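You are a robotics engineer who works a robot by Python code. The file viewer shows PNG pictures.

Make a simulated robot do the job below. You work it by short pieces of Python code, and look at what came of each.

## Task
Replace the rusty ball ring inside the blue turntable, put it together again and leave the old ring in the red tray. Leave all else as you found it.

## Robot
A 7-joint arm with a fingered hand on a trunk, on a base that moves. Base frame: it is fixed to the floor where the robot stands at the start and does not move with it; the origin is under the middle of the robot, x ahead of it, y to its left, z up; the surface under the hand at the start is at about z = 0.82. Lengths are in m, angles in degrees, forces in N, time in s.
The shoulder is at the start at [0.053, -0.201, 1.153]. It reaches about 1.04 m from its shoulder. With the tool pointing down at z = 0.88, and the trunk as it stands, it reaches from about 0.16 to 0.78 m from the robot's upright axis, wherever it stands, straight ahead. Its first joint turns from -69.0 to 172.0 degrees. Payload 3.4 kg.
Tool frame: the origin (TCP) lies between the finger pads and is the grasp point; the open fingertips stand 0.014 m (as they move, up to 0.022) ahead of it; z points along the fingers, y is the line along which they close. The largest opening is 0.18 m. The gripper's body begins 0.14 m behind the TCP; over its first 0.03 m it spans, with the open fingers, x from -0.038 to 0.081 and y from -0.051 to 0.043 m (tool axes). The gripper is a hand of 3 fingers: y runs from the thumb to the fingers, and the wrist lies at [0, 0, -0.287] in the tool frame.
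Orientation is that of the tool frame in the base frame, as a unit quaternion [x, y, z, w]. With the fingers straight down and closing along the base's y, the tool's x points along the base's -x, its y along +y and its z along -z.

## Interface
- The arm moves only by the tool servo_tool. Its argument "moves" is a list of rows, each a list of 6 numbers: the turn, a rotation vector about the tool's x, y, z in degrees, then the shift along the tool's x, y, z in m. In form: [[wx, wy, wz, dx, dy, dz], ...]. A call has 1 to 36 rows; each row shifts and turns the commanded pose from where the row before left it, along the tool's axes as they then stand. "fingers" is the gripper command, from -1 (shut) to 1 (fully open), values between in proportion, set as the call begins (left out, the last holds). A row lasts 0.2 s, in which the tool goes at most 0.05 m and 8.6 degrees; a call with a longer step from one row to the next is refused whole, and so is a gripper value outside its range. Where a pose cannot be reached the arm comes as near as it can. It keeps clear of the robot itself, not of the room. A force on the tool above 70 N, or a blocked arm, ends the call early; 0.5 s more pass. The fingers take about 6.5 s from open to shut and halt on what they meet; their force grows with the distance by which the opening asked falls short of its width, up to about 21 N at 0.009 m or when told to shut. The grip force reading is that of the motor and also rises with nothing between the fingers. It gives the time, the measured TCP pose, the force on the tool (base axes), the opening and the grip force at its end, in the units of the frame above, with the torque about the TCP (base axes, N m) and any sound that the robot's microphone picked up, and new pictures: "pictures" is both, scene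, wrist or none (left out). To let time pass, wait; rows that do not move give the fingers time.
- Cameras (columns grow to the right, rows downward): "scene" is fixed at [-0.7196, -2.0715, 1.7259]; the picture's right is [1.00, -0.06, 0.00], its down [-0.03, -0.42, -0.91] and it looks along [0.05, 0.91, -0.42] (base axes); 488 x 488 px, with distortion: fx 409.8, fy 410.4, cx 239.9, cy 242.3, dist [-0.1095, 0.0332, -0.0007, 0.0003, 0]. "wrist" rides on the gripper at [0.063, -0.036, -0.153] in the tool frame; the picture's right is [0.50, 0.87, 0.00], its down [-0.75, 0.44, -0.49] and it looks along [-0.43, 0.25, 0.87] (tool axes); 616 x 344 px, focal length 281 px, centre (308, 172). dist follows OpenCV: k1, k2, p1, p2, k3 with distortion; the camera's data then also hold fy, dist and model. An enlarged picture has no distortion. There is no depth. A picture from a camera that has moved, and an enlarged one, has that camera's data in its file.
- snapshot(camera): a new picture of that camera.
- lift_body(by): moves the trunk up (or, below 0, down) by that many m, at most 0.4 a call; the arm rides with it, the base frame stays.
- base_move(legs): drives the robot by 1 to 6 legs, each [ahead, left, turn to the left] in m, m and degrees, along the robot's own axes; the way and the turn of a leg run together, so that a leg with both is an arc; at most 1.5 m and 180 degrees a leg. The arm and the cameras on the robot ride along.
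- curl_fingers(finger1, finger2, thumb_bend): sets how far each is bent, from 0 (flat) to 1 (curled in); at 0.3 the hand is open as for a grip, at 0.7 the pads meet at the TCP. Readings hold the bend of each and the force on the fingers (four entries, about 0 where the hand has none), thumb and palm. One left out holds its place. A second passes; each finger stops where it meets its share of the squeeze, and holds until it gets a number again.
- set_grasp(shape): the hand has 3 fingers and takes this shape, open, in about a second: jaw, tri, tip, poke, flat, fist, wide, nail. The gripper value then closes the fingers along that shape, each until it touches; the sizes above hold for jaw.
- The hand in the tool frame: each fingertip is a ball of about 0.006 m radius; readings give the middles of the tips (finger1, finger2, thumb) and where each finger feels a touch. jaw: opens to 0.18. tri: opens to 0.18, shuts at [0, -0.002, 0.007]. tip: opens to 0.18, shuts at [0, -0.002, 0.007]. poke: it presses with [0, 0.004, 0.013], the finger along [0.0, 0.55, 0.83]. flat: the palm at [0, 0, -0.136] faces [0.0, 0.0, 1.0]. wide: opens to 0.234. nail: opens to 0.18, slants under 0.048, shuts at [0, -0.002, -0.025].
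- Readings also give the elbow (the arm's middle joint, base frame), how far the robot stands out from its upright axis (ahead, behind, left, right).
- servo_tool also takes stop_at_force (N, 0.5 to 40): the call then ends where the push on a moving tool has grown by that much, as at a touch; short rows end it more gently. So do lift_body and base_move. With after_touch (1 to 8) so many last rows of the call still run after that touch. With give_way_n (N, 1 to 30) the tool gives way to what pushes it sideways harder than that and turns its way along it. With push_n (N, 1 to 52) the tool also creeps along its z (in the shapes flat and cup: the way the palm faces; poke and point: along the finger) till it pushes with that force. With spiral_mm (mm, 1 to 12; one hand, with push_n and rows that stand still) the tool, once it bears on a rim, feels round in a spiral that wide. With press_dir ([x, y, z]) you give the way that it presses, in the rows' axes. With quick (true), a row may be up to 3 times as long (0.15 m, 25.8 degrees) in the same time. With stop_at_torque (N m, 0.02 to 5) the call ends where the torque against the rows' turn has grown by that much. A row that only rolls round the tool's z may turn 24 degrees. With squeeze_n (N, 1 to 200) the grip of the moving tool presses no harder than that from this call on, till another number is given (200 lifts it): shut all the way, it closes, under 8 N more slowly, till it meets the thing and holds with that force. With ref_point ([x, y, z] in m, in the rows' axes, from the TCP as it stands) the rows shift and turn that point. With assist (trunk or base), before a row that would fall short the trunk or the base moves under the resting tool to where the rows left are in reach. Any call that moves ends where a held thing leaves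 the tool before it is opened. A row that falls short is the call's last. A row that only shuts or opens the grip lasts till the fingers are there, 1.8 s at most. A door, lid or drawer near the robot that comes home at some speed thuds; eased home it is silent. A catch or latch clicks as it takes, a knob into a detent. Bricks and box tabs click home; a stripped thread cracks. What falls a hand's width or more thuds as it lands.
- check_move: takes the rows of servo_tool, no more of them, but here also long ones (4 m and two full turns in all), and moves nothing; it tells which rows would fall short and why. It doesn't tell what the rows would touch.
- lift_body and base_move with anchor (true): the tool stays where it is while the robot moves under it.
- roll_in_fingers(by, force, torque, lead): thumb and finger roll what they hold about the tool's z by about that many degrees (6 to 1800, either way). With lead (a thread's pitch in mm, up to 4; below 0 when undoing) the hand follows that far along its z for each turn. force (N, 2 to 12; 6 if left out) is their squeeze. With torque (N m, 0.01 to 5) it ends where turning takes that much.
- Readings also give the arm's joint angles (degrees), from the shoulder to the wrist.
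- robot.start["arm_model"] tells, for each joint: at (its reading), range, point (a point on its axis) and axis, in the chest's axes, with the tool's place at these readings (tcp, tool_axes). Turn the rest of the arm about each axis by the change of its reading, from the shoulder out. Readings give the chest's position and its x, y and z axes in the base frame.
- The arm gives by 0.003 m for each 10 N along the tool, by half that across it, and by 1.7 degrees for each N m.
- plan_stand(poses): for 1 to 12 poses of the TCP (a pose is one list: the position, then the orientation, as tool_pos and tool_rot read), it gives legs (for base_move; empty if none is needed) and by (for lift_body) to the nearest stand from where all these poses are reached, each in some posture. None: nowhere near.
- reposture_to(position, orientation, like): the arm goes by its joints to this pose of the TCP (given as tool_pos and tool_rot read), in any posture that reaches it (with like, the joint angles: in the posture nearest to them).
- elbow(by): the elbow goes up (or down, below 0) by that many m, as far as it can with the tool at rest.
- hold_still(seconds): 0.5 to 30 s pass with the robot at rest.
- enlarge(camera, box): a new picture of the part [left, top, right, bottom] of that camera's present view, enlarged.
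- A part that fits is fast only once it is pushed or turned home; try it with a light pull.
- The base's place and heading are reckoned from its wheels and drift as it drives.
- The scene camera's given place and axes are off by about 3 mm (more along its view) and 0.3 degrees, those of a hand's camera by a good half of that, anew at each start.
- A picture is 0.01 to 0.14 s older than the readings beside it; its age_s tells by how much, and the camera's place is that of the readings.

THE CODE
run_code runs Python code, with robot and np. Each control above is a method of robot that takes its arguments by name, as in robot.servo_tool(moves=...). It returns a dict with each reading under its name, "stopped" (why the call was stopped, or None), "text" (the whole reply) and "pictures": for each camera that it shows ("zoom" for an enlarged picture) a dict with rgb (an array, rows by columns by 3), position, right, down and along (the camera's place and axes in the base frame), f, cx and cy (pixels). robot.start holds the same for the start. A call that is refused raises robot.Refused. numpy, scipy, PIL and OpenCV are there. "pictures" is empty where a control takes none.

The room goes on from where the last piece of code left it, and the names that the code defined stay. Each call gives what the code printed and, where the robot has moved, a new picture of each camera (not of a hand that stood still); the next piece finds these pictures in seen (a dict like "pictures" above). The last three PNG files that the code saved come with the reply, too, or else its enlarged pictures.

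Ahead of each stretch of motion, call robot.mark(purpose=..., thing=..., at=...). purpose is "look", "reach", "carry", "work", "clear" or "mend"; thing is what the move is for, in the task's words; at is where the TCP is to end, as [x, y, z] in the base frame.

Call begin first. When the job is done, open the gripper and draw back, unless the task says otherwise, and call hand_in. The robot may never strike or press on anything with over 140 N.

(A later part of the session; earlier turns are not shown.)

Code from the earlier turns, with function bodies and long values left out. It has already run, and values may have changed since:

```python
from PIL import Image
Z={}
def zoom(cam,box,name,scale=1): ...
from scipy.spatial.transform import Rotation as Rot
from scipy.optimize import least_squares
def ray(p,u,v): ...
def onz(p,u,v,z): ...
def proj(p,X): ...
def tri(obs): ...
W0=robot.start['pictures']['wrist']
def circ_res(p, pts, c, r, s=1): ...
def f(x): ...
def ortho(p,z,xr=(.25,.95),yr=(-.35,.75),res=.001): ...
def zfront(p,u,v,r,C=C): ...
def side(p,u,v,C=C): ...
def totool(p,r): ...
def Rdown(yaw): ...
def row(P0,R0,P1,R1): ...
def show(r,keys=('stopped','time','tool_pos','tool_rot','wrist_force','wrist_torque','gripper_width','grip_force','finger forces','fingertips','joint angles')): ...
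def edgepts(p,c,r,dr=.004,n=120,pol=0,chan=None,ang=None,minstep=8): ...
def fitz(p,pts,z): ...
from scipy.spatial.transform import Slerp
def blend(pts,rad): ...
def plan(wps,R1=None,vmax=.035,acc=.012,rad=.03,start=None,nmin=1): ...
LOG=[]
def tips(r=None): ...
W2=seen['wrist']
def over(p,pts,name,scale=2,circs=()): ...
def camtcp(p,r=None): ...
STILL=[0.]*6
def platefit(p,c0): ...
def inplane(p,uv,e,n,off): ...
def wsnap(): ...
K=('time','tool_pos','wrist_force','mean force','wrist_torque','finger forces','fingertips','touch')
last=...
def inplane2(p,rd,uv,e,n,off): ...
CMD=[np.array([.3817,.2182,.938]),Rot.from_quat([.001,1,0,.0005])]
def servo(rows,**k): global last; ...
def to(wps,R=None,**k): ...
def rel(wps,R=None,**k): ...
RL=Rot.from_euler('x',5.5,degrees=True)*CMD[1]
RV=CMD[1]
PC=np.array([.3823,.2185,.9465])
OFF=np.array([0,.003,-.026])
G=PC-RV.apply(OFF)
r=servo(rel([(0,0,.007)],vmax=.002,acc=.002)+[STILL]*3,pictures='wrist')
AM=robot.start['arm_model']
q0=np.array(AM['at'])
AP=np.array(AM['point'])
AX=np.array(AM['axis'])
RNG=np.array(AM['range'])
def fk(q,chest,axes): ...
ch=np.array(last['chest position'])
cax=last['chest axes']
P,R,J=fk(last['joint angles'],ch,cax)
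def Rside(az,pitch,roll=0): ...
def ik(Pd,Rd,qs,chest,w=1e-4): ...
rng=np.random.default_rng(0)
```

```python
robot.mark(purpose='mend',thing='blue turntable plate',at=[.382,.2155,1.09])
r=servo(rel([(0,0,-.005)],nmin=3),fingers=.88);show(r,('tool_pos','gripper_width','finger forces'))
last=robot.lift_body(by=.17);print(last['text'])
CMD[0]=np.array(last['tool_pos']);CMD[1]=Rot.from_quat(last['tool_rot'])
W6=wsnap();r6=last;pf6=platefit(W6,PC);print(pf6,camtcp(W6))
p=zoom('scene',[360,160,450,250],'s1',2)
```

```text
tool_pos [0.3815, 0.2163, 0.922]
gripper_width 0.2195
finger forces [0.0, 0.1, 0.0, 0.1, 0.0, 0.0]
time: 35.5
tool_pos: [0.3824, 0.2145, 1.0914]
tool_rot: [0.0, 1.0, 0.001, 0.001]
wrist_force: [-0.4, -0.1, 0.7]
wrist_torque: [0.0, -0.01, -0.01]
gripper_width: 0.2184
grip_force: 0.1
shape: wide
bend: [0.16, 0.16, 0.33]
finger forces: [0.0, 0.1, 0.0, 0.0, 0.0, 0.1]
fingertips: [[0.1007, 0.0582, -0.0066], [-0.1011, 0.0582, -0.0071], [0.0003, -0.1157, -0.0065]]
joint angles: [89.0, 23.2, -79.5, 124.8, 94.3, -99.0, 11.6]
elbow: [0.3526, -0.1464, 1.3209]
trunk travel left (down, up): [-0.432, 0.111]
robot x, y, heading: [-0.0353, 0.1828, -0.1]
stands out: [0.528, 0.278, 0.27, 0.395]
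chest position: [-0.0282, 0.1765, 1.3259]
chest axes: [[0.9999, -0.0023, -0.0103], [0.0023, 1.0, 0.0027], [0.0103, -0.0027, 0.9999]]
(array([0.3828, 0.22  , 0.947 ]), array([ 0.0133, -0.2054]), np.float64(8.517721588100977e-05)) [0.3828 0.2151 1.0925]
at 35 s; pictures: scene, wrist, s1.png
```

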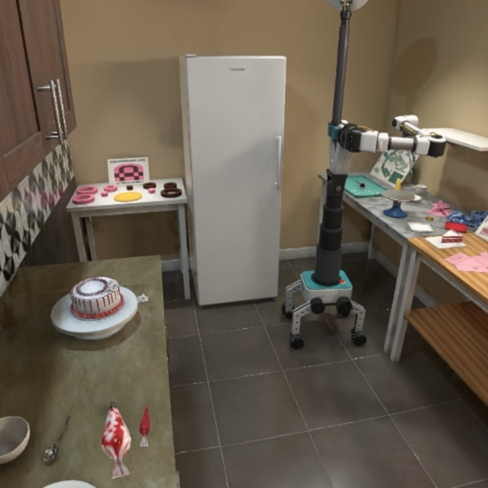

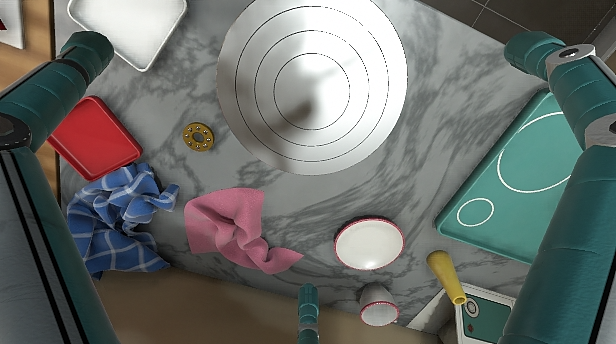

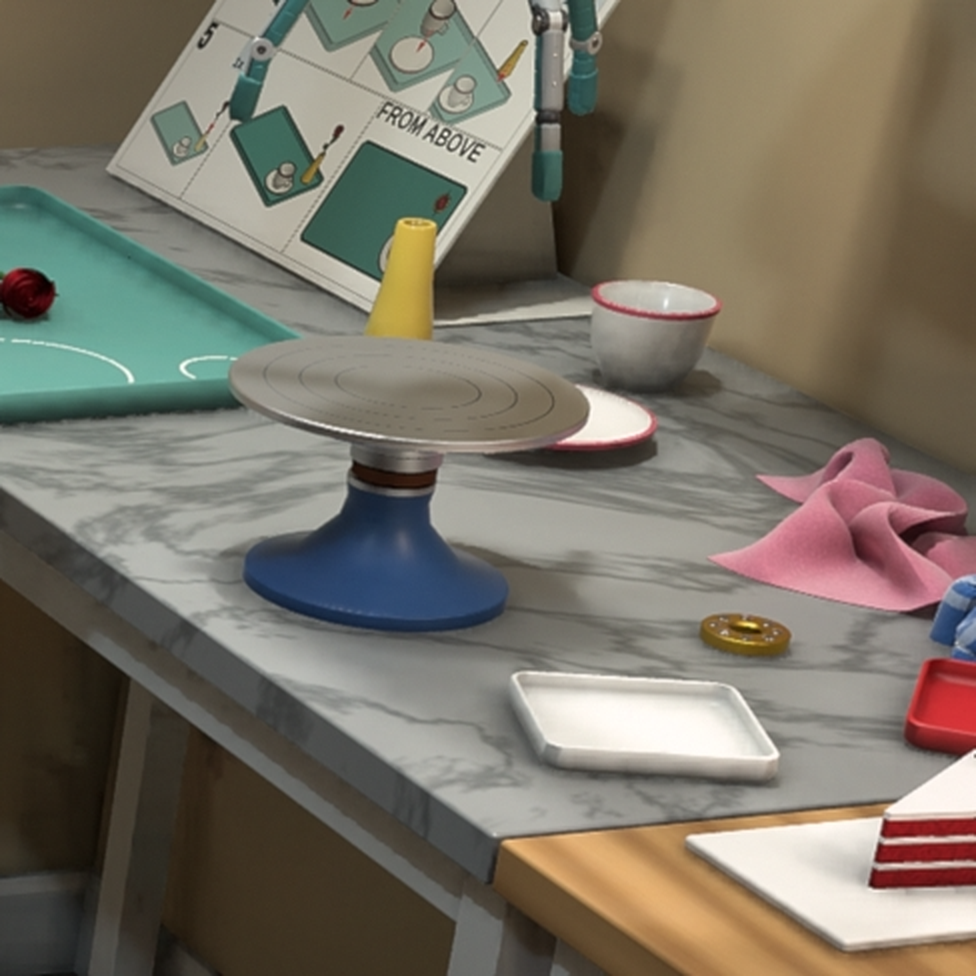

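```python
p=Z['s1']
for n,uv,z in[('edge1',(0,487),.827),('edge2',(497,836),.827),('trayFL',(509,672),.842),('trayFR',(733,684),.842),('trayNR',(781,760),.842),('trayNL',(543,745),.842),('trayNLb',(545,764),.827)]:print(n,onz(p,uv[0]/2,uv[1]/2,z))
print(tri([(W0,325,57),(W6,142,71)]),tri([(W0,325,57),(p,733/2,684/2)]))
print('edge',onz(W6,440,10,.8225),onz(W6,500,41,.8225))
Image.fromarray(ortho(W6,.837,xr=(.2,.8),yr=(-.2,.6),res=.0007)).save('o1.png')
ch=np.array(last['chest position']);cax=last['chest axes']
def sim(poses,q,verbose=True):
    for P,R in poses:
        q,e=ik(P,R,q,ch,w=3e-3);J=fk(q,ch,cax)[2]
        if verbose:print(P.round(3),q.round(0),'err %.4f'%e,'elb',J[3].round(2),'wr',J[5].round(2))
    return q
def swing(P0,P1,az,pitch,roll0,n=16):
    out=[]
    for t in np.linspace(0,1,n+1)[1:]:
        out.append((P0+(P1-P0)*np.array([t,t,t*t]),Rside(az,90+(pitch-90)*t,roll0*(1-t))))
    return out
for az in(90,):
  for roll0 in (180,-180):
    print(az,roll0,(Rside(az,90,roll0).inv()*CMD[1]).magnitude())
    q=sim(swing(CMD[0],np.array([.3825,.09,.955]),az,5,roll0,10),np.array(last['joint angles']))
```

```text
edge1 [0.2188 0.4046 0.827 ]
edge2 [ 0.3006 -0.1415  0.827 ]
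trayFL [0.3872 0.0436 0.842 ]
trayFR [0.504 0.019 0.842]
trayNR [ 0.4776 -0.0866  0.842 ]
trayNL [ 0.3599 -0.0592  0.842 ]
trayNLb [ 0.3677 -0.0507  0.827 ]
(array([0.4946, 0.0168, 0.8421]), [0.00013900356480866832, 0.00013900356480849884]) (array([0.4976, 0.0149, 0.8444]), [0.0034936888515133373, 0.0034936888515134253])
edge [0.2315 0.3266 0.8225] [0.218  0.4234 0.8225]
90 180 0.002828425239130327
[0.382 0.202 1.09 ] [ 85.  32. -76. 129.  92. -93. -11.] err 0.0000 elb [ 0.33 -0.2   1.3 ] wr [0.38 0.16 1.37]
[0.382 0.19  1.086] [ 80.  40. -73. 133.  91. -86. -34.] err 0.0000 elb [ 0.3  -0.24  1.28] wr [0.38 0.11 1.36]
[0.382 0.177 1.079] [ 75.  48. -71. 136.  90. -77. -58.] err 0.0000 elb [ 0.26 -0.29  1.26] wr [0.38 0.05 1.34]
[0.382 0.165 1.07 ] [ 69.  55. -68. 137.  91. -68. -84.] err 0.0000 elb [ 0.22 -0.32  1.25] wr [0.38 0.   1.31]
[0.382 0.152 1.057] [  63.   62.  -66.  136.   95.  -58. -112.] err 0.0000 elb [ 0.18 -0.35  1.24] wr [ 0.38 -0.04  1.27]
[0.382 0.14  1.042] [  55.   66.  -64.  134.  103.  -50. -144.] err 0.0000 elb [ 0.14 -0.36  1.23] wr [ 0.38 -0.08  1.22]
[0.382 0.127 1.025] [  20.   57.  -27.  129.  103.  -62. -172.] err 0.0004 elb [ 0.09 -0.34  1.12] wr [ 0.38 -0.12  1.17]
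[0.382 0.115 1.004] [  73.   69. -113.  110.  -15.   38.  -81.] err 0.0003 elb [ 0.14 -0.37  1.26] wr [ 0.38 -0.15  1.11]
[0.382 0.102 0.981] [  60.   68. -105.  103.   -6.   46. -113.] err 0.0000 elb [ 0.13 -0.37  1.23] wr [ 0.38 -0.18  1.05]
[0.382 0.09  0.955] [  49.   64.  -99.   95.    1.   56. -140.] err 0.0000 elb [ 0.13 -0.35  1.19] wr [ 0.38 -0.2   0.98]
90 -180 0.002828425239130327
[0.382 0.202 1.09 ] [ 85.  32. -77. 129.  92. -93.  25.] err 0.0000 elb [ 0.33 -0.2   1.3 ] wr [0.38 0.16 1.37]
[0.382 0.19  1.086] [ 81.  40. -74. 133.  91. -85.  38.] err 0.0000 elb [ 0.3  -0.24  1.28] wr [0.38 0.11 1.36]
[0.382 0.177 1.079] [ 76.  48. -71. 136.  90. -77.  50.] err 0.0000 elb [ 0.26 -0.29  1.26] wr [0.38 0.05 1.34]
[0.382 0.165 1.07 ] [ 70.  55. -69. 137.  91. -67.  60.] err 0.0000 elb [ 0.22 -0.32  1.25] wr [0.38 0.   1.31]
[0.382 0.152 1.057] [ 64.  62. -68. 136.  95. -57.  68.] err 0.0000 elb [ 0.18 -0.35  1.25] wr [ 0.38 -0.04  1.27]
[0.382 0.14  1.042] [ 59.  67. -68. 134. 104. -48.  72.] err 0.0000 elb [ 0.14 -0.36  1.24] wr [ 0.38 -0.08  1.22]
[0.382 0.127 1.025] [ 53.  69. -67. 129. 117. -43.  72.] err 0.0000 elb [ 0.12 -0.37  1.24] wr [ 0.38 -0.12  1.17]
[0.382 0.115 1.004] [ 46.  70. -64. 121. 134. -43.  69.] err 0.0000 elb [ 0.11 -0.37  1.22] wr [ 0.38 -0.15  1.11]
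[0.382 0.102 0.981] [ 40.  67. -62. 111. 149. -48.  68.] err 0.0000 elb [ 0.11 -0.37  1.2 ] wr [ 0.38 -0.18  1.05]
[0.382 0.09  0.955] [ 35.  63. -61.  99. 159. -56.  71.] err 0.0000 elb [ 0.11 -0.35  1.17] wr [ 0.38 -0.2   0.98]
at 35 s; pictures: o1.png
```

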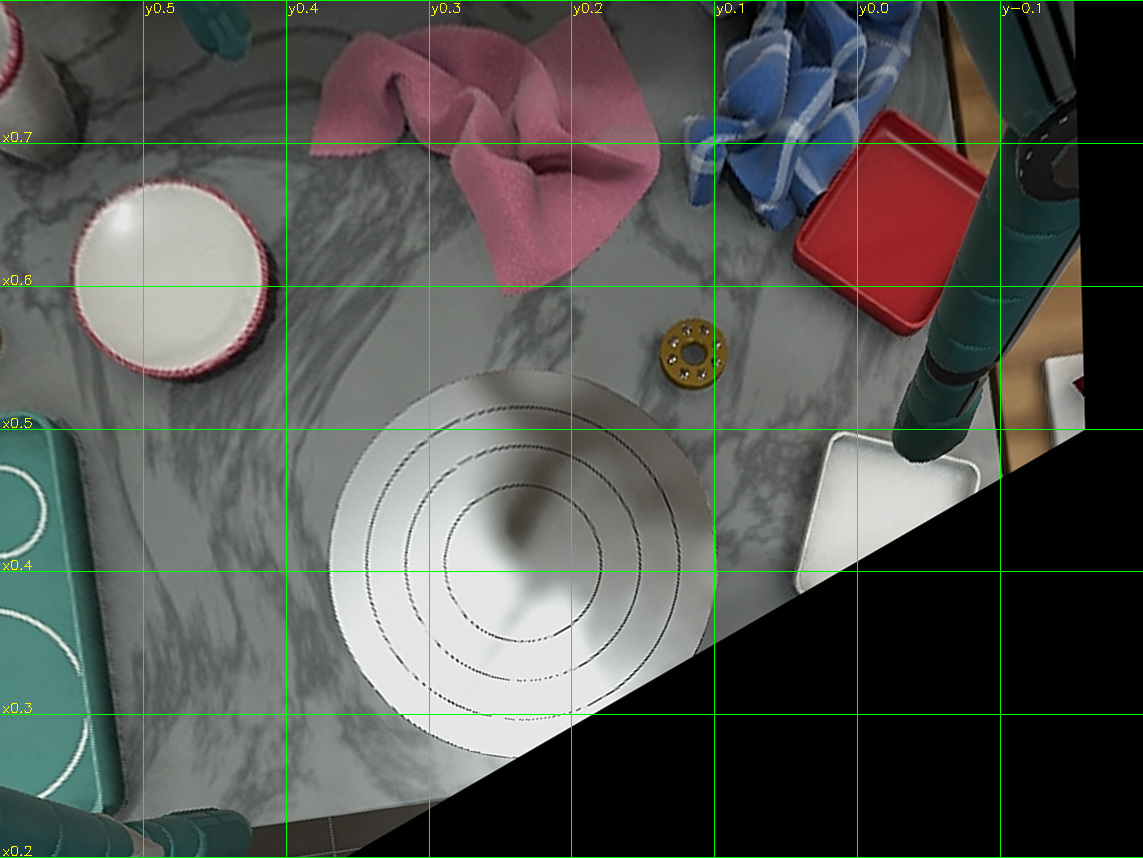

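```python
PC=np.array([.3825,.2195,.9465]);PK=np.array([.33,.07,.856])
def dirz(az):return np.array([np.cos(np.radians(az)),np.sin(np.radians(az)),0])
for az in(70,80,90):
    Ppre=PC-.15*dirz(az)+[0,0,.02]
    qa,e=ik(Ppre,Rside(az,5),np.array([55,64,-105,95,1,56,-130.]),ch);print(az,qa.round(0),e)
    qn=np.array(last['joint angles'])
    for t in np.linspace(0,1,9):
        P,R,J=fk(qn+(qa-qn)*t,ch,cax);print('  ',P.round(3),R[:,2].round(2),J[3].round(2),J[5].round(2))
    sim([(PC-.02*dirz(az),Rside(az,5)),(PC-.02*dirz(az)+[0,0,.05],Rside(az,5)),(PK-.02*dirz(40)+[0,0,.12],Rside(40,5)),(PK-.02*dirz(40)+[0,0,.01],Rside(40,5)),(PK-.14*dirz(40)+[0,0,.01],Rside(40,5))],qa)
```

```text
70 [  17.   77.  -78.  121.   22.   34. -167.] 1.1292619675372255e-05
   [0.38  0.218 1.094] [ 0.01 -0.   -1.  ] [ 0.35 -0.14  1.32] [0.38 0.22 1.38]
   [0.408 0.253 1.052] [-0.01  0.3  -0.95] [ 0.33 -0.19  1.27] [0.41 0.17 1.33]
   [0.445 0.267 1.022] [ 0.06  0.53 -0.85] [ 0.3  -0.23  1.22] [0.43 0.12 1.27]
   [0.478 0.257 0.998] [ 0.17  0.68 -0.71] [ 0.25 -0.26  1.19] [0.43 0.06 1.2 ]
   [0.497 0.227 0.978] [ 0.3   0.77 -0.57] [ 0.21 -0.3   1.17] [0.41 0.01 1.14]
   [0.494 0.186 0.963] [ 0.39  0.81 -0.43] [ 0.15 -0.33  1.16] [ 0.38 -0.05  1.09]
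   [0.465 0.144 0.956] [ 0.44  0.85 -0.3 ] [ 0.11 -0.35  1.17] [ 0.34 -0.1   1.04]
   [0.409 0.108 0.956] [ 0.42  0.89 -0.19] [ 0.06 -0.37  1.19] [ 0.29 -0.15  1.01]
   [0.331 0.079 0.966] [ 0.34  0.94 -0.09] [ 0.03 -0.39  1.22] [ 0.23 -0.19  0.99]
[0.376 0.201 0.946] [  20.   58.  -75.  118.   23.   17. -168.] err 0.0000 elb [ 0.07 -0.33  1.11] wr [ 0.28 -0.07  0.97]
[0.376 0.201 0.996] [  21.   62.  -72.  126.   23.   12. -166.] err 0.0000 elb [ 0.07 -0.35  1.13] wr [ 0.28 -0.07  1.02]
[0.315 0.057 0.976] [ -50.   43.  -13.  135.    7.   11. -172.] err 0.0001 elb [-0.21 -0.28  1.12] wr [ 0.1  -0.13  1.  ]
[0.315 0.057 0.866] [ -40.   38.  -22.  115.    3.   23. -172.] err 0.0000 elb [-0.19 -0.25  1.07] wr [ 0.1  -0.13  0.89]
[ 0.223 -0.02   0.866] [ -58.   43.  -12.  113.    3.   39. -172.] err 0.0000 elb [-0.24 -0.28  1.15] wr [ 0.   -0.2   0.89]
80 [  43.   73.  -99.  108.   11.   46. -152.] 1.3822753113325587e-06
   [0.38  0.218 1.094] [ 0.01 -0.   -1.  ] [ 0.35 -0.14  1.32] [0.38 0.22 1.38]
   [0.431 0.254 1.059] [ 0.05  0.28 -0.96] [ 0.33 -0.18  1.29] [0.42 0.17 1.33]
   [0.489 0.265 1.036] [ 0.16  0.5  -0.85] [ 0.31 -0.22  1.26] [0.44 0.12 1.28]
   [0.538 0.252 1.021] [ 0.29  0.64 -0.71] [ 0.28 -0.26  1.23] [0.46 0.07 1.22]
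   [0.566 0.222 1.009] [ 0.4   0.73 -0.55] [ 0.24 -0.29  1.21] [0.45 0.01 1.17]
   [0.563 0.184 0.999] [ 0.45  0.8  -0.4 ] [ 0.2  -0.32  1.2 ] [ 0.43 -0.05  1.11]
   [0.526 0.146 0.987] [ 0.43  0.86 -0.27] [ 0.16 -0.34  1.2 ] [ 0.4  -0.1   1.06]
   [0.455 0.109 0.975] [ 0.33  0.93 -0.17] [ 0.12 -0.36  1.2 ] [ 0.36 -0.16  1.02]
   [0.356 0.072 0.966] [ 0.17  0.98 -0.09] [ 0.08 -0.38  1.22] [ 0.31 -0.21  0.99]
[0.379 0.2   0.946] [  40.   58.  -94.  110.   15.   29. -155.] err 0.0000 elb [ 0.13 -0.33  1.15] wr [ 0.33 -0.08  0.97]
[0.379 0.2   0.996] [  44.   62.  -94.  117.   14.   26. -151.] err 0.0000 elb [ 0.13 -0.35  1.17] wr [ 0.33 -0.08  1.02]
[0.315 0.057 0.976] [ -50.   42.  -13.  134.    2.   12. -167.] err 0.0001 elb [-0.22 -0.27  1.12] wr [ 0.1  -0.13  1.  ]
[0.315 0.057 0.866] [ -41.   38.  -22.  115.    2.   23. -171.] err 0.0000 elb [-0.19 -0.25  1.07] wr [ 0.1  -0.13  0.89]
[ 0.223 -0.02   0.866] [ -58.   43.  -12.  113.    3.   39. -172.] err 0.0000 elb [-0.24 -0.28  1.15] wr [ 0.   -0.2   0.89]
90 [  52.   66. -102.   95.    2.   58. -140.] 5.187335798887144e-07
   [0.38  0.218 1.094] [ 0.01 -0.   -1.  ] [ 0.35 -0.14  1.32] [0.38 0.22 1.38]
   [0.447 0.264 1.068] [ 0.08  0.3  -0.95] [ 0.34 -0.18  1.29] [0.42 0.18 1.34]
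   [0.524 0.279 1.057] [ 0.23  0.52 -0.82] [ 0.32 -0.21  1.27] [0.46 0.13 1.29]
   [0.59  0.266 1.055] [ 0.38  0.66 -0.65] [ 0.29 -0.24  1.24] [0.48 0.08 1.24]
   [0.625 0.234 1.053] [ 0.48  0.75 -0.46] [ 0.26 -0.27  1.22] [0.49 0.02 1.19]
   [0.622 0.196 1.046] [ 0.49  0.82 -0.3 ] [ 0.23 -0.3   1.21] [ 0.48 -0.04  1.13]
   [0.578 0.158 1.028] [ 0.41  0.9  -0.18] [ 0.2  -0.32  1.2 ] [ 0.46 -0.1   1.08]
   [0.496 0.119 0.998] [ 0.24  0.96 -0.12] [ 0.16 -0.34  1.2 ] [ 0.43 -0.16  1.03]
   [0.383 0.069 0.966] [-0.    1.   -0.09] [ 0.13 -0.36  1.21] [ 0.38 -0.22  0.99]
[0.382 0.2   0.946] [  49.   54. -100.   99.    4.   42. -142.] err 0.0000 elb [ 0.17 -0.32  1.16] wr [ 0.38 -0.09  0.97]
[0.382 0.2   0.996] [  53.   58. -100.  106.    2.   39. -138.] err 0.0000 elb [ 0.17 -0.33  1.18] wr [ 0.38 -0.09  1.02]
[0.315 0.057 0.976] [ -49.   40.  -12.  131.  -11.   13. -155.] err 0.0001 elb [-0.22 -0.26  1.11] wr [ 0.1  -0.13  1.  ]
[0.315 0.057 0.866] [ -41.   34.  -19.  112.  -10.   24. -161.] err 0.0000 elb [-0.21 -0.23  1.06] wr [ 0.1  -0.13  0.89]
[ 0.223 -0.02   0.866] [ -58.   37.   -8.  111.   -7.   40. -163.] err 0.0000 elb [-0.26 -0.25  1.14] wr [ 0.   -0.2   0.89]
at 35 s; pictures: none, as the robot has not moved
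```

```python
for az,azp,qs in[(50,50,[30,55,-80,130,100,30,110]),(55,50,[30,55,-80,130,100,30,110]),(60,50,[30,55,-80,130,100,30,110]),(50,50,[35,55,-90,115,-100,-35,-45])]:
    Ppre=PC-.15*dirz(az)+[0,0,.02]
    qa,e=ik(Ppre,Rside(az,5),np.array(qs,float),ch,w=3e-3);print(az,qa.round(0),e)
    qn=np.array(last['joint angles'])
    for t in np.linspace(0,1,7):
        P,R,J=fk(qn+(qa-qn)*t,ch,cax);print('  ',P.round(3),R[:,2].round(2),J[3].round(2),J[5].round(2))
    sim([(PC-.02*dirz(az),Rside(az,5)),(PC-.02*dirz(az)+[0,0,.05],Rside(az,5)),(PK-.02*dirz(azp)+[0,0,.1],Rside(azp,5)),(PK-.02*dirz(azp)+[0,0,.01],Rside(azp,5)),(PK-.14*dirz(azp)+[0,0,.01],Rside(azp,5))],qa)
```

```text
50 [ 19.  78. -91. 142.  82.  36. 126.] 5.915096473128307e-05
   [0.38  0.218 1.094] [ 0.01 -0.   -1.  ] [ 0.35 -0.14  1.32] [0.38 0.22 1.38]
   [0.338 0.259 1.023] [-0.19  0.35 -0.92] [ 0.32 -0.2   1.25] [0.39 0.16 1.29]
   [0.306 0.287 0.988] [-0.25  0.66 -0.71] [ 0.27 -0.25  1.2 ] [0.38 0.1  1.19]
   [0.292 0.29  0.974] [-0.15  0.87 -0.47] [ 0.2  -0.3   1.17] [0.34 0.04 1.11]
   [0.291 0.26  0.969] [ 0.08  0.96 -0.26] [ 0.14 -0.34  1.16] [ 0.27 -0.02  1.04]
   [0.293 0.197 0.965] [ 0.36  0.92 -0.13] [ 0.07 -0.37  1.18] [ 0.19 -0.07  1.  ]
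   [0.286 0.105 0.967] [ 0.64  0.76 -0.09] [ 0.02 -0.39  1.22] [ 0.1  -0.11  0.99]
[0.37  0.204 0.946] [ 34.  59. -91. 134. 114.  32. 105.] err 0.0001 elb [ 0.11 -0.33  1.14] wr [ 0.19 -0.02  0.97]
[0.37  0.204 0.996] [ 40.  62. -91. 141. 125.  33.  98.] err 0.0000 elb [ 0.12 -0.35  1.17] wr [ 0.19 -0.02  1.02]
[0.317 0.055 0.956] [  34.   81. -105.  136.   72.   40.  141.] err 0.0001 elb [ 0.03 -0.4   1.25] wr [ 0.13 -0.16  0.98]
[0.317 0.055 0.866] [  30.   70. -107.  120.   67.   47.  145.] err 0.0000 elb [ 0.06 -0.37  1.18] wr [ 0.13 -0.16  0.89]
[ 0.24  -0.037  0.866] [  26.   79. -114.  115.   53.   60.  154.] err 0.0000 elb [ 0.02 -0.39  1.23] wr [ 0.06 -0.26  0.89]
55 [ 23.  80. -93. 139.  71.  33. 139.] 0.00010334479690741674
   [0.38  0.218 1.094] [ 0.01 -0.   -1.  ] [ 0.35 -0.14  1.32] [0.38 0.22 1.38]
   [0.355 0.254 1.024] [-0.15  0.34 -0.93] [ 0.32 -0.2   1.26] [0.4  0.16 1.29]
   [0.338 0.274 0.983] [-0.18  0.63 -0.75] [ 0.27 -0.26  1.21] [0.39 0.09 1.2 ]
   [0.329 0.27  0.961] [-0.08  0.84 -0.54] [ 0.21 -0.3   1.18] [0.35 0.03 1.12]
   [0.323 0.237 0.951] [ 0.11  0.93 -0.35] [ 0.14 -0.34  1.17] [ 0.29 -0.03  1.05]
   [0.314 0.177 0.952] [ 0.34  0.92 -0.19] [ 0.07 -0.37  1.19] [ 0.22 -0.09  1.01]
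   [0.296 0.097 0.967] [ 0.57  0.82 -0.09] [ 0.02 -0.39  1.23] [ 0.13 -0.14  0.99]
[0.371 0.203 0.946] [ 37.  60. -93. 133. 107.  27. 114.] err 0.0001 elb [ 0.12 -0.34  1.15] wr [ 0.21 -0.03  0.97]
[0.371 0.203 0.996] [ 44.  64. -93. 139. 120.  27. 106.] err 0.0001 elb [ 0.12 -0.35  1.18] wr [ 0.21 -0.03  1.02]
[0.317 0.055 0.956] [  36.   81. -107.  136.   72.   40.  141.] err 0.0001 elb [ 0.03 -0.4   1.25] wr [ 0.13 -0.16  0.98]
[0.317 0.055 0.866] [  32.   70. -109.  120.   68.   47.  144.] err 0.0000 elb [ 0.06 -0.37  1.19] wr [ 0.13 -0.16  0.89]
[ 0.24  -0.037  0.866] [  27.   79. -116.  115.   53.   61.  153.] err 0.0000 elb [ 0.02 -0.39  1.23] wr [ 0.06 -0.26  0.89]
60 [ 29.  80. -97. 134.  58.  32. 155.] 0.00015152022359315542
   [0.38  0.218 1.094] [ 0.01 -0.   -1.  ] [ 0.35 -0.14  1.32] [0.38 0.22 1.38]
   [0.375 0.25  1.026] [-0.1   0.33 -0.94] [ 0.32 -0.2   1.26] [0.4  0.15 1.3 ]
   [0.375 0.263 0.981] [-0.09  0.61 -0.79] [ 0.27 -0.26  1.22] [0.4  0.09 1.21]
   [0.373 0.252 0.952] [ 0.01  0.8  -0.6 ] [ 0.21 -0.3   1.19] [0.37 0.02 1.13]
   [0.364 0.215 0.939] [ 0.17  0.89 -0.42] [ 0.15 -0.34  1.18] [ 0.32 -0.04  1.06]
   [0.343 0.159 0.943] [ 0.34  0.91 -0.24] [ 0.08 -0.37  1.2 ] [ 0.25 -0.1   1.01]
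   [0.307 0.09  0.967] [ 0.5   0.86 -0.09] [ 0.03 -0.4   1.24] [ 0.16 -0.16  0.99]
[0.372 0.202 0.946] [ 38.  61. -93. 131.  95.  22. 126.] err 0.0002 elb [ 0.12 -0.34  1.16] wr [ 0.23 -0.05  0.97]
[0.372 0.202 0.996] [ 46.  65. -94. 137. 110.  21. 116.] err 0.0001 elb [ 0.12 -0.36  1.19] wr [ 0.23 -0.05  1.02]
[0.317 0.055 0.956] [  36.   81. -107.  136.   72.   40.  141.] err 0.0001 elb [ 0.03 -0.4   1.25] wr [ 0.13 -0.16  0.98]
[0.317 0.055 0.866] [  32.   70. -109.  120.   68.   47.  144.] err 0.0000 elb [ 0.06 -0.37  1.19] wr [ 0.13 -0.16  0.89]
[ 0.24  -0.037  0.866] [  27.   79. -116.  115.   53.   60.  153.] err 0.0000 elb [ 0.02 -0.39  1.23] wr [ 0.06 -0.26  0.89]
50 [  33.   76.  -99.  122. -116.  -40.  -24.] 4.9923613795427925e-05
   [0.38  0.218 1.094] [ 0.01 -0.   -1.  ] [ 0.35 -0.14  1.32] [0.38 0.22 1.38]
   [0.525 0.189 1.067] [ 0.4   0.12 -0.91] [ 0.32 -0.2   1.27] [0.41 0.15 1.33]
   [0.617 0.119 1.075] [ 0.75  0.09 -0.66] [ 0.28 -0.25  1.22] [0.4  0.09 1.26]
   [0.633 0.062 1.099] [ 0.94  0.07 -0.33] [ 0.22 -0.29  1.19] [0.36 0.04 1.19]
   [0.575 0.055 1.105] [ 0.98  0.21 -0.04] [ 0.16 -0.33  1.18] [ 0.29 -0.    1.12]
   [0.456 0.086 1.062] [0.87 0.48 0.06] [ 0.1  -0.36  1.19] [ 0.21 -0.05  1.05]
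   [0.286 0.105 0.966] [ 0.64  0.76 -0.09] [ 0.05 -0.39  1.22] [ 0.1  -0.11  0.99]
[0.37  0.204 0.946] [ 34.  57. -93. 113. -99. -32. -38.] err 0.0000 elb [ 0.11 -0.33  1.13] wr [ 0.19 -0.02  0.97]
[0.37  0.204 0.996] [ 35.  60. -91. 121. -91. -30. -46.] err 0.0000 elb [ 0.11 -0.34  1.15] wr [ 0.19 -0.02  1.02]
[0.317 0.055 0.956] [  38.   79. -100.  116. -124.  -41.   -9.] err 0.0001 elb [ 0.04 -0.39  1.24] wr [ 0.13 -0.16  0.98]
[0.317 0.055 0.866] [  33.   68. -101.  101. -126.  -49.   -9.] err 0.0000 elb [ 0.07 -0.37  1.18] wr [ 0.13 -0.16  0.89]
[ 0.24  -0.037  0.866] [  29.   78. -106.   98. -133.  -62.   -4.] err 0.0000 elb [ 0.03 -0.39  1.22] wr [ 0.06 -0.26  0.89]
at 35 s; pictures: none, as the robot has not moved
```

```python
def bez(ps,t):
    ps=[np.array(p,float) for p in ps]
    while len(ps)>1:ps=[a*(1-t)+b*t for a,b in zip(ps[:-1],ps[1:])]
    return ps[0]
def ease(n,k=3):
    v=np.array([min(1,(i+.7)/k,(n-i-.3)/k) for i in range(n)]);return np.clip(np.cumsum(v)/v.sum(),0,1)
def torows(poses,start=None):
    P,R=start or CMD;rows=[]
    for Pn,Rn in poses:rows.append([float(x) for x in row(P,R,Pn,Rn)]);P,R=Pn,Rn
    return rows
for az in(50,55):
    Ppre=PC-.155*dirz(az)+[0,0,.02]
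    sl=Slerp([0,1],Rot.concatenate([CMD[1],Rside(az,5)]))
    for nm,poses in[('slerp',[(bez([CMD[0],(.38,.08,1.09),Ppre],t),sl(t)) for t in ease(24)]),('pr',[(bez([CMD[0],(.40,.05,1.06),Ppre],t),Rside(az,90-85*t,(az+90)*(1-t))) for t in ease(24)])]:
        rows=torows(poses);print(az,nm,np.abs(np.linalg.norm(np.array(rows)[:,:3],axis=1)).max())
        sim(poses[1::2],np.array(last['joint angles']))
        more=[(PC-.02*dirz(az),Rside(az,5)),(PC-.02*dirz(az)+[0,0,.05],Rside(az,5)),(PK-.02*dirz(50)+[0,0,.1],Rside(50,5)),(PK-.02*dirz(50)+[0,0,.01],Rside(50,5)),(PK-.14*dirz(50)+[0,0,.01],Rside(50,5))]
        r=robot.check_move(moves=torows(poses+more));print(r)
```

```text
joint 4, 6 at its end (1 is at the shoulder); short by 0.003 m and 2.0 degrees; another posture of the arm reaches the last pose; with assist the robot looks for a place from which the rows are in reach)\nfingertips at the last pose, as now bent (base frame): [[0.309, -0.111, 0.81], [0.155, 0.019, 0.81], [0.242, -0.033, 0.983]]', 'would fall short': 'row 6, 7, 8, 9, 10, 11, 12, 13, 14, 15, 16, 17, 18, 19, 20, 21, 22, 23, 24, 25, 26, 27, 28, 29 (row 6: joint 4, 6 at its end (1 is at the shoulder); short by 0.003 m and 2.0 degrees; another posture of the arm reaches the last pose; with assist the robot looks for a place from which the rows are in reach)', 'fingertips at the last pose, as now bent (base frame)': [[0.309, -0.111, 0.81], [0.155, 0.019, 0.81], [0.242, -0.033, 0.983]], 'pictures': {}}
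50 pr 7.652309426439126
[0.384 0.203 1.089] [ 88.  27. -79. 128.  92. -97.   5.] err 0.0000 elb [ 0.34 -0.17  1.31] wr [0.37 0.19 1.38]
[0.385 0.176 1.082] [ 85.  36. -79. 137.  84. -92.  -9.] err 0.0000 elb [ 0.31 -0.23  1.3 ] wr [0.35 0.14 1.36]
[0.384 0.153 1.075] [ 80.  46. -78. 144.  76. -86. -24.] err 0.0004 elb [ 0.27 -0.28  1.28] wr [0.33 0.08 1.35]
[0.38  0.133 1.066] [  36.   28.  -35.  144.   59. -115.  -58.] err 0.0246 elb [ 0.21 -0.19  1.06] wr [0.33 0.04 1.32]
[0.374 0.116 1.056] [  23.   21.  -21.  144.   51. -115.  -88.] err 0.0454 elb [ 0.15 -0.15  1.  ] wr [ 0.33 -0.01  1.29]
[0.366 0.104 1.044] [  10.    7.   -6.  144.   44. -115. -122.] err 0.0590 elb [ 0.08 -0.07  0.96] wr [ 0.31 -0.06  1.24]
[0.356 0.095 1.032] [   3.   -9.    9.  144.   42. -115. -158.] err 0.0643 elb [0.04 0.03 0.95] wr [ 0.28 -0.1   1.18]
[0.343 0.09  1.019] [ -10.    4.   13.  144.   61.  -94. -172.] err 0.0654 elb [-0.05 -0.06  0.94] wr [ 0.25 -0.14  1.13]
[0.328 0.089 1.005] [ -36.   70.  -21.  144.  -13.  -12. -102.] err 0.0005 elb [-0.07 -0.38  1.19] wr [ 0.16 -0.11  1.12]
[0.31  0.091 0.989] [ -43.   58.  -16.  137.  -23.    2. -116.] err 0.0000 elb [-0.14 -0.34  1.15] wr [ 0.13 -0.12  1.07]
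[0.291 0.097 0.973] [ -46.   46.  -15.  130.  -28.   16. -131.] err 0.0000 elb [-0.19 -0.29  1.11] wr [ 0.11 -0.12  1.01]
[0.283 0.101 0.966] [ -47.   41.  -14.  126.  -30.   22. -138.] err 0.0000 elb [-0.21 -0.27  1.1 ] wr [ 0.1  -0.12  0.99]
{'stopped': None, 'text': 'would fall short: row 7, 8, 9, 10, 11, 12, 13, 14, 15, 16, 17, 18, 19, 20, 21, 22, 23, 24, 25, 26, 27, 28, 29 (row 7: joint 4, 6 at its end (1 is at the shoulder); short by 0.011 m and 7.0 degrees; another posture of the arm reaches the last pose; with assist the robot looks for a place from which the rows are in reach)\nfingertips at the last pose, as now bent (base frame): [[0.31, -0.11, 0.81], [0.155, 0.02, 0.81], [0.242, -0.033, 0.983]]', 'would fall short': 'row 7, 8, 9, 10, 11, 12, 13, 14, 15, 16, 17, 18, 19, 20, 21, 22, 23, 24, 25, 26, 27, 28, 29 (row 7: joint 4, 6 at its end (1 is at the shoulder); short by 0.011 m and 7.0 degrees; another posture of the arm reaches the last pose; with assist the robot looks for a place from which the rows are in reach)', 'fingertips at the last pose, as now bent (base frame)': [[0.31, -0.11, 0.81], [0.155, 0.02, 0.81], [0.242, -0.033, 0.983]], 'pictures': {}}
55 slerp 7.211680179505135
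[0.382 0.205 1.091] [ 89.  25. -81. 128.  91. -99.   9.] err 0.0000 elb [ 0.35 -0.16  1.32] wr [0.36 0.21 1.38]
[0.38  0.183 1.089] [  90.   27.  -84.  137.   82. -101.    4.] err 0.0000 elb [ 0.34 -0.17  1.33] wr [0.31 0.19 1.37]
[0.377 0.163 1.085] [  76.   27.  -77.  144.   66. -115.   -6.] err 0.0095 elb [ 0.33 -0.17  1.24] wr [0.27 0.18 1.35]
[0.373 0.145 1.079] [  74.   27.  -83.  144.   53. -115.  -18.] err 0.0483 elb [ 0.33 -0.17  1.23] wr [0.27 0.18 1.32]
[0.367 0.129 1.07 ] [  -2.  -23.  -43.  144.  -44. -111. -132.] err 0.0161 elb [-0.    0.15  0.98] wr [0.19 0.13 1.28]
[0.359 0.117 1.059] [ -18.  -23.  -44.  144.  -45.  -87. -142.] err 0.0512 elb [-0.1   0.15  0.99] wr [0.16 0.13 1.23]
[0.35  0.107 1.047] [ 22.  57. -91. 144. -45. -71. -60.] err 0.0585 elb [ 0.07 -0.33  1.1 ] wr [0.12 0.03 1.12]
[0.339 0.099 1.032] [  60.   67. -132.  144.  -56.  -64.  -45.] err 0.0206 elb [ 0.12 -0.37  1.22] wr [ 0.11 -0.03  1.12]
[0.327 0.094 1.015] [  62.   74. -134.  139.  -71.  -53.  -42.] err 0.0000 elb [ 0.09 -0.38  1.24] wr [ 0.1  -0.06  1.09]
[0.314 0.092 0.996] [  67.   75. -136.  130.  -92.  -46.  -30.] err 0.0001 elb [ 0.09 -0.39  1.26] wr [ 0.11 -0.1   1.05]
[0.3   0.092 0.976] [  71.   73. -139.  122. -109.  -47.  -21.] err 0.0000 elb [ 0.1  -0.38  1.26] wr [ 0.12 -0.13  1.01]
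[0.294 0.093 0.966] [  72.   71. -140.  118. -115.  -48.  -19.] err 0.0000 elb [ 0.11 -0.38  1.26] wr [ 0.13 -0.14  0.99]
{'stopped': None, 'text': 'would fall short: row 6, 7, 8, 9, 10, 11, 12, 13, 14, 15, 16, 17, 18, 19, 20, 21, 22, 23, 24, 25, 26, 27, 28, 29 (row 6: joint 4, 6 at its end (1 is at the shoulder); short by 0.005 m and 4.0 degrees; another posture of the arm reaches the last pose; with assist the robot looks for a place from which the rows are in reach)\nfingertips at the last pose, as now bent (base frame): [[0.31, -0.11, 0.81], [0.155, 0.019, 0.81], [0.242, -0.033, 0.983]]', 'would fall short': 'row 6, 7, 8, 9, 10, 11, 12, 13, 14, 15, 16, 17, 18, 19, 20, 21, 22, 23, 24, 25, 26, 27, 28, 29 (row 6: joint 4, 6 at its end (1 is at the shoulder); short by 0.005 m and 4.0 degrees; another posture of the arm reaches the last pose; with assist the robot looks for a place from which the rows are in reach)', 'fingertips at the last pose, as now bent (base frame)': [[0.31, -0.11, 0.81], [0.155, 0.019, 0.81], [0.242, -0.033, 0.983]], 'pictures': {}}
55 pr 7.852911448245231
[0.384 0.202 1.089] [ 88.  28. -79. 128.  92. -97.   5.] err 0.0000 elb [ 0.34 -0.17  1.31] wr [0.37 0.19 1.38]
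[0.385 0.176 1.082] [ 84.  37. -78. 136.  85. -91. -10.] err 0.0000 elb [ 0.31 -0.23  1.3 ] wr [0.35 0.13 1.36]
[0.384 0.152 1.075] [ 81.  47. -78. 143.  77. -84. -26.] err 0.0000 elb [ 0.27 -0.28  1.28] wr [0.33 0.08 1.35]
[0.381 0.132 1.066] [  35.   28.  -32.  144.   61. -115.  -60.] err 0.0188 elb [ 0.21 -0.19  1.05] wr [0.33 0.03 1.32]
[0.376 0.115 1.056] [  22.   21.  -18.  144.   55. -115.  -90.] err 0.0369 elb [ 0.15 -0.15  1.  ] wr [ 0.33 -0.02  1.29]
[0.369 0.102 1.044] [  11.   10.   -4.  144.   51. -115. -121.] err 0.0479 elb [ 0.09 -0.09  0.96] wr [ 0.32 -0.07  1.25]
[0.36  0.092 1.032] [   4.   -3.   10.  144.   51. -115. -153.] err 0.0510 elb [ 0.04 -0.01  0.94] wr [ 0.29 -0.11  1.19]
[0.348 0.086 1.019] [  -7.    2.   16.  144.   64. -101. -172.] err 0.0486 elb [-0.03 -0.05  0.94] wr [ 0.26 -0.14  1.14]
[0.334 0.084 1.005] [ -35.   74.  -18.  144.    7.   -8. -117.] err 0.0004 elb [-0.06 -0.39  1.21] wr [ 0.18 -0.13  1.12]
[0.318 0.085 0.989] [ -40.   65.  -18.  137.   -2.    4. -131.] err 0.0000 elb [-0.1  -0.37  1.18] wr [ 0.16 -0.14  1.07]
[0.301 0.09  0.973] [ -42.   56.  -19.  130.   -9.   16. -144.] err 0.0000 elb [-0.14 -0.34  1.14] wr [ 0.14 -0.14  1.01]
[0.294 0.093 0.966] [ -42.   52.  -19.  127.  -12.   21. -150.] err 0.0000 elb [-0.16 -0.32  1.13] wr [ 0.13 -0.14  0.99]
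{'stopped': None, 'text': 'would fall short: row 7, 8, 9, 10, 11, 12, 13, 14, 15, 16, 17, 18, 19, 20, 21, 22, 23, 24, 25, 26, 27, 28, 29 (row 7: joint 4 at its end (1 is at the shoulder); short by 0.009 m and 6.0 degrees; another posture of the arm reaches the last pose; with assist the robot looks for a place from which the rows are in reach)\nfingertips at the last pose, as now bent (base frame): [[0.31, -0.111, 0.81], [0.155, 0.02, 0.81], [0.242, -0.033, 0.983]]', 'would fall short': 'row 7, 8, 9, 10, 11, 12, 13, 14, 15, 16, 17, 18, 19, 20, 21, 22, 23, 24, 25, 26, 27, 28, 29 (row 7: joint 4 at its end (1 is at the shoulder); short by 0.009 m and 6.0 degrees; another posture of the arm reaches the last pose; with assist the robot looks for a place from which the rows are in reach)', 'fingertips at the last pose, as now bent (base frame)': [[0.31, -0.111, 0.81], [0.155, 0.02, 0.81], [0.242, -0.033, 0.983]], 'pictures': {}}
at 35 s; pictures: scene, wrist
```

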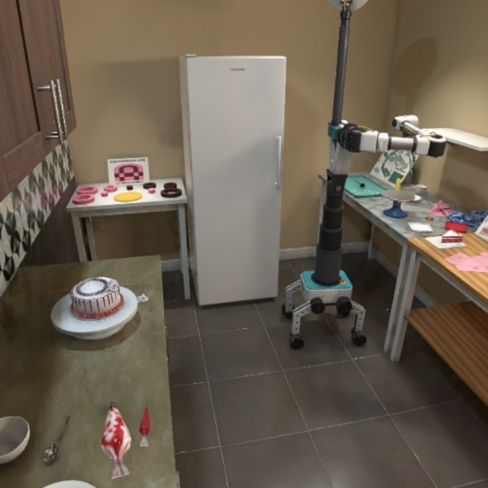

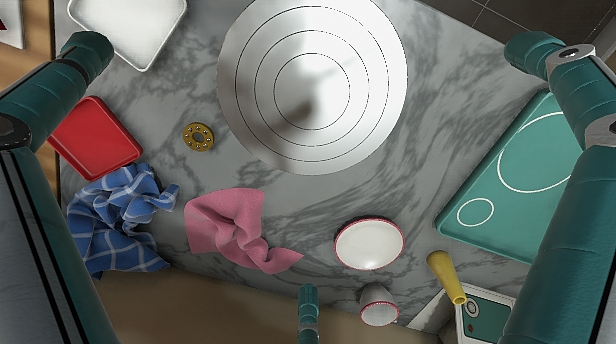

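```python
from scipy.optimize import minimize
AXn=AX/np.linalg.norm(AX,axis=1)[:,None]
KX=[np.array([[0,-a[2],a[1]],[a[2],0,-a[0]],[-a[1],a[0],0]]) for a in AXn];KX2=[k@k for k in KX];TA=np.array(AM['tool_axes']).T;TC=np.array(AM['tcp']);I3=np.eye(3)
def fk(q,chest,axes):
    R=I3;t=np.zeros(3);pts=[];a=np.radians(np.array(q)-q0);s=np.sin(a);c=1-np.cos(a)
    for i in range(7):
        pts.append(R@AP[i]+t);Ri=I3+s[i]*KX[i]+c[i]*KX2[i]
        t=t+R@(AP[i]-Ri@AP[i]);R=R@Ri
    A=np.array(axes).T
    return A@(R@TC+t)+chest,A@R@TA,np.array(pts)@A.T+chest
def optpath(qa,qb,obst,zmin=.93):
    ts=np.linspace(0,1,17)
    def qs(x):return [bez([qa,qa+(qb-qa)/3+x[:7],qa+2*(qb-qa)/3+x[7:],qb],t) for t in ts]
    def f(x):
        Q=np.array(qs(x));F=[fk(q,ch,cax) for q in Q];P=np.array([a[0] for a in F]);Wr=np.array([a[2][5] for a in F]);Rm=np.array([a[1] for a in F])
        out=[np.diff(P,axis=0).ravel(),.5*np.diff(Wr,axis=0).ravel(),.08*np.diff(Rm,axis=0).ravel(),.04*np.radians(np.diff(Q,axis=0)).ravel(),
             .01*np.maximum(0,Q-(RNG[:,1]-9)).ravel(),.01*np.maximum(0,RNG[:,0]+9-Q).ravel(),2*np.maximum(0,zmin-P[1:-1,2])]
        for c,rad in obst:out.append(2*np.maximum(0,rad-np.linalg.norm(P-c,axis=1)))
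        return np.concatenate(out)
    x=least_squares(f,np.zeros(14),diff_step=None,x_scale=10).x
    return lambda t:bez([qa,qa+(qb-qa)/3+x[:7],qa+2*(qb-qa)/3+x[7:],qb],t)
def jposes(qf,Pend,Rend,n=None,dmax=7.8):
    ts=np.linspace(0,1,121);F=[fk(qf(t),ch,cax) for t in ts]
    P=np.array([a[0] for a in F]);R=Rot.from_matrix(np.array([a[1] for a in F]))
    P=P+np.outer(1-ts,CMD[0]-P[0])+np.outer(ts,Pend-P[-1])
    R=Rot.from_rotvec(np.outer(1-ts,(CMD[1]*R[0].inv()).as_rotvec())+np.outer(ts,(Rend*R[-1].inv()).as_rotvec()))*R
    s=np.r_[0,np.cumsum(np.maximum(np.degrees((R[:-1].inv()*R[1:]).magnitude())/dmax,np.linalg.norm(np.diff(P,axis=0),axis=1)/.04))]
    n=n or int(np.ceil(s[-1]))+3;sl=Slerp(s,R);u=ease(n)*s[-1];u[-1]=s[-1]
    return [(np.array([np.interp(x,s,P[:,k]) for k in range(3)]),sl(x)) for x in u]
AZ=50
Ppre=PC-.155*dirz(AZ)+[0,0,.015]
qn=np.array(last['joint angles']);cand={}
for nm,qs in[('B1',[45,70,-112,122,-110,-45,-24]),('B2',[19,78,-91,142,82,36,126])]:
    qb,e=ik(Ppre,Rside(AZ,5),np.array(qs,float),ch,w=3e-3)
    qf=optpath(qn,qb,[(PC,.14)]);poses=jposes(qf,Ppre,Rside(AZ,5));cand[nm]=poses;print(nm,len(poses))
    for t in np.linspace(0,1,9):
        P,R,J=fk(qf(t),ch,cax);print('  ',qf(t).round(0),P.round(3),R[:,2].round(2),J[3].round(2),J[5].round(2))
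    more=[(PC-.02*dirz(AZ),Rside(AZ,5)),(PC-.02*dirz(AZ)+[0,0,.05],Rside(AZ,5)),(PK-.02*dirz(50)+[0,0,.1],Rside(50,5)),(PK-.02*dirz(50)+[0,0,.01],Rside(50,5)),(PK-.14*dirz(50)+[0,0,.01],Rside(50,5))]
    print(robot.check_move(moves=torows(poses+more)[:36])['text'])
```

```text
B1 23
   [ 89.  23. -80. 125.  94. -99.  12.] [0.38  0.218 1.094] [ 0.01 -0.   -1.  ] [ 0.35 -0.14  1.32] [0.38 0.22 1.38]
   [  84.   22.  -87.  130.   66. -106.    1.] [0.44  0.204 1.07 ] [ 0.37 -0.08 -0.92] [ 0.35 -0.14  1.29] [0.33 0.23 1.34]
   [  77.   26.  -94.  134.   40. -105.  -11.] [0.475 0.188 1.046] [ 0.6  -0.06 -0.8 ] [ 0.34 -0.16  1.24] [0.3  0.2  1.28]
   [  69.   33. -102.  136.   14. -100.  -24.] [0.488 0.159 1.015] [ 0.74 -0.   -0.67] [ 0.3  -0.2   1.19] [0.28 0.16 1.21]
   [  60.   42. -109.  136.  -11.  -90.  -34.] [0.478 0.123 0.989] [ 0.84  0.07 -0.54] [ 0.25 -0.26  1.16] [0.24 0.1  1.14]
   [  53.   52. -114.  134.  -36.  -79.  -41.] [0.446 0.095 0.976] [ 0.9   0.18 -0.39] [ 0.18 -0.31  1.16] [0.19 0.04 1.09]
   [  47.   62. -117.  131.  -61.  -66.  -43.] [0.394 0.086 0.976] [ 0.9   0.35 -0.25] [ 0.12 -0.35  1.17] [ 0.13 -0.01  1.05]
   [  44.   70. -117.  126.  -87.  -54.  -39.] [0.331 0.094 0.976] [ 0.81  0.56 -0.14] [ 0.08 -0.37  1.2 ] [ 0.1  -0.07  1.02]
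   [  44.   75. -114.  121. -113.  -45.  -26.] [0.283 0.101 0.961] [ 0.64  0.76 -0.09] [ 0.07 -0.38  1.22] [ 0.1  -0.12  0.99]
every row is in reach
fingertips at the last pose, as now bent (base frame): [[0.31, -0.11, 0.81], [0.155, 0.02, 0.81], [0.242, -0.033, 0.983]]
B2 32
   [ 89.  23. -80. 125.  94. -99.  12.] [0.38  0.218 1.094] [ 0.01 -0.   -1.  ] [ 0.35 -0.14  1.32] [0.38 0.22 1.38]
   [ 87.  40. -82. 132.  90. -79.  26.] [0.398 0.197 1.083] [ 0.03  0.3  -0.95] [ 0.3  -0.25  1.31] [0.39 0.11 1.36]
   [ 86.  53. -89. 135.  84. -55.  43.] [0.424 0.185 1.073] [ 0.12  0.56 -0.82] [ 0.24 -0.31  1.31] [0.39 0.03 1.31]
   [ 85.  63. -99. 136.  77. -31.  61.] [0.445 0.168 1.063] [ 0.23  0.74 -0.63] [ 0.18 -0.35  1.3 ] [ 0.38 -0.04  1.24]
   [  81.   71. -109.  135.   71.   -8.   78.] [0.446 0.143 1.048] [ 0.33  0.84 -0.42] [ 0.14 -0.37  1.29] [ 0.35 -0.1   1.17]
   [  74.   75. -116.  134.   67.   12.   95.] [0.421 0.116 1.028] [ 0.41  0.88 -0.23] [ 0.1  -0.39  1.28] [ 0.3  -0.14  1.09]
   [  62.   78. -117.  134.   66.   28.  109.] [0.379 0.095 1.005] [ 0.49  0.87 -0.1 ] [ 0.07 -0.39  1.26] [ 0.24 -0.15  1.03]
   [  44.   79. -110.  136.   70.   37.  120.] [0.332 0.087 0.982] [ 0.57  0.82 -0.04] [ 0.05 -0.39  1.24] [ 0.17 -0.15  0.99]
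   [ 18.  78. -92. 141.  80.  37. 127.] [0.283 0.101 0.962] [ 0.64  0.76 -0.09] [ 0.02 -0.39  1.22] [ 0.1  -0.12  0.99]
every row is in reach
fingertips at the last pose, as now bent (base frame): [[0.387, -0.019, 0.81], [0.232, 0.111, 0.809], [0.319, 0.058, 0.983]]
at 35 s; pictures: scene, wrist
```

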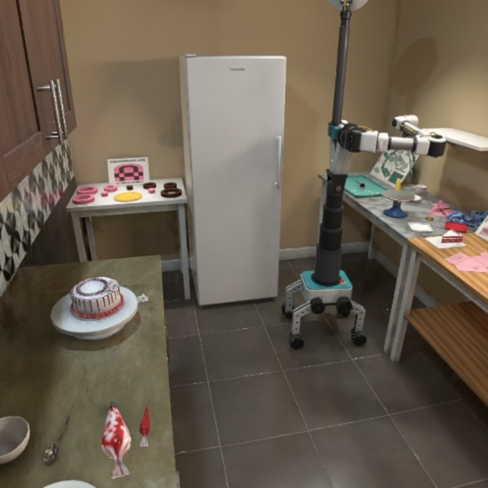

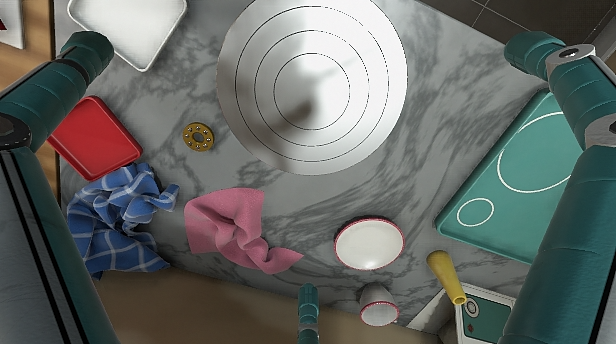

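```python
ED=np.array([[.866,.5,0],[-.866,.5,0],[0,-1,0]])
def handpts(rt):
    k1=.055+.28*rt;k2=.03+.7*rt
    return np.vstack([ED*r+[0,0,z] for r,z in[(rt,.01),(k2,-.025),(k1,-.075),(.045,-.14)]]+[[[.075,-.04,-.16]]])
def discd(X,c,r=.099):
    d=X-c;return np.hypot(np.maximum(0,np.hypot(d[...,0],d[...,1])-r),d[...,2])
def optpath(qa,qb,clear,rt=lambda t:.045):
    ts=np.linspace(0,1,17)
    def qs(x):return [bez([qa,qa+(qb-qa)/3+x[:7],qa+2*(qb-qa)/3+x[7:],qb],t) for t in ts]
    H=[handpts(rt(t)) for t in ts]
    def f(x):
        Q=np.array(qs(x));F=[fk(q,ch,cax) for q in Q];P=np.array([a[0] for a in F]);Wr=np.array([a[2][5] for a in F]);Rm=np.array([a[1] for a in F])
        X=np.array([p+h@r.T for p,r,h in zip(P,Rm,H)])
        return np.concatenate([np.diff(P,axis=0).ravel(),.5*np.diff(Wr,axis=0).ravel(),.08*np.diff(Rm,axis=0).ravel(),.04*np.radians(np.diff(Q,axis=0)).ravel(),
             .01*np.maximum(0,Q-(RNG[:,1]-9)).ravel(),.01*np.maximum(0,RNG[:,0]+9-Q).ravel(),3*np.maximum(0,-clear(X[1:-1])).ravel()])
    x=least_squares(f,np.zeros(14),x_scale=10).x
    return lambda t:bez([qa,qa+(qb-qa)/3+x[:7],qa+2*(qb-qa)/3+x[7:],qb],t)
qb,e=ik(Ppre,Rside(AZ,5),np.array([55,72,-122,122,-110,-45,-24.]),ch,w=3e-3)
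rt=lambda t:max(.045,.116-.065*t)
qf=optpath(qn,qb,lambda X:discd(X,PC)-.045,rt);poses=jposes(qf,Ppre,Rside(AZ,5));print(len(poses))
for t in np.linspace(0,1,9):
    P,R,J=fk(qf(t),ch,cax);print('  ',qf(t).round(0),P.round(3),R[:,2].round(2),J[3].round(2),J[5].round(2),discd(P+handpts(rt(t))@R.T,PC).min().round(3))
print(robot.check_move(moves=torows(poses+more)[:36])['text'])
```

```text
24
   [ 89.  23. -80. 125.  94. -99.  12.] [0.38  0.218 1.094] [ 0.01 -0.   -1.  ] [ 0.35 -0.14  1.32] [0.38 0.22 1.38] 0.138
   [  83.   19.  -87.  131.   61. -105.    0.] [0.441 0.232 1.075] [ 0.43 -0.03 -0.9 ] [ 0.36 -0.12  1.28] [0.32 0.24 1.33] 0.073
   [  78.   21.  -98.  135.   30. -106.  -11.] [0.478 0.23  1.075] [ 0.72  0.01 -0.7 ] [ 0.35 -0.13  1.24] [0.27 0.23 1.28] 0.05
   [  74.   26. -110.  136.    1. -104.  -22.] [0.489 0.207 1.075] [ 0.88  0.07 -0.47] [ 0.33 -0.16  1.21] [0.24 0.19 1.21] 0.043
   [  70.   34. -122.  136.  -26.  -98.  -31.] [0.473 0.175 1.069] [ 0.95  0.16 -0.26] [ 0.29 -0.22  1.19] [0.2  0.13 1.14] 0.045
   [  66.   44. -131.  133.  -51.  -89.  -37.] [0.432 0.146 1.057] [ 0.95  0.3  -0.1 ] [ 0.25 -0.27  1.19] [0.16 0.06 1.09] 0.05
   [  62.   55. -135.  130.  -74.  -77.  -39.] [0.372 0.129 1.04 ] [ 0.88  0.47 -0.  ] [ 0.19 -0.32  1.19] [ 0.12 -0.01  1.04] 0.05
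   [  57.   65. -133.  126.  -94.  -63.  -36.] [0.311 0.12  1.01 ] [0.77 0.64 0.  ] [ 0.13 -0.36  1.21] [ 0.09 -0.06  1.01] 0.043
   [  52.   73. -123.  120. -111.  -47.  -28.] [0.283 0.101 0.962] [ 0.64  0.76 -0.09] [ 0.08 -0.38  1.23] [ 0.1  -0.12  0.99] 0.056
every row is in reach
fingertips at the last pose, as now bent (base frame): [[0.31, -0.11, 0.81], [0.155, 0.02, 0.81], [0.242, -0.033, 0.983]]
at 35 s; pictures: scene, wrist
```

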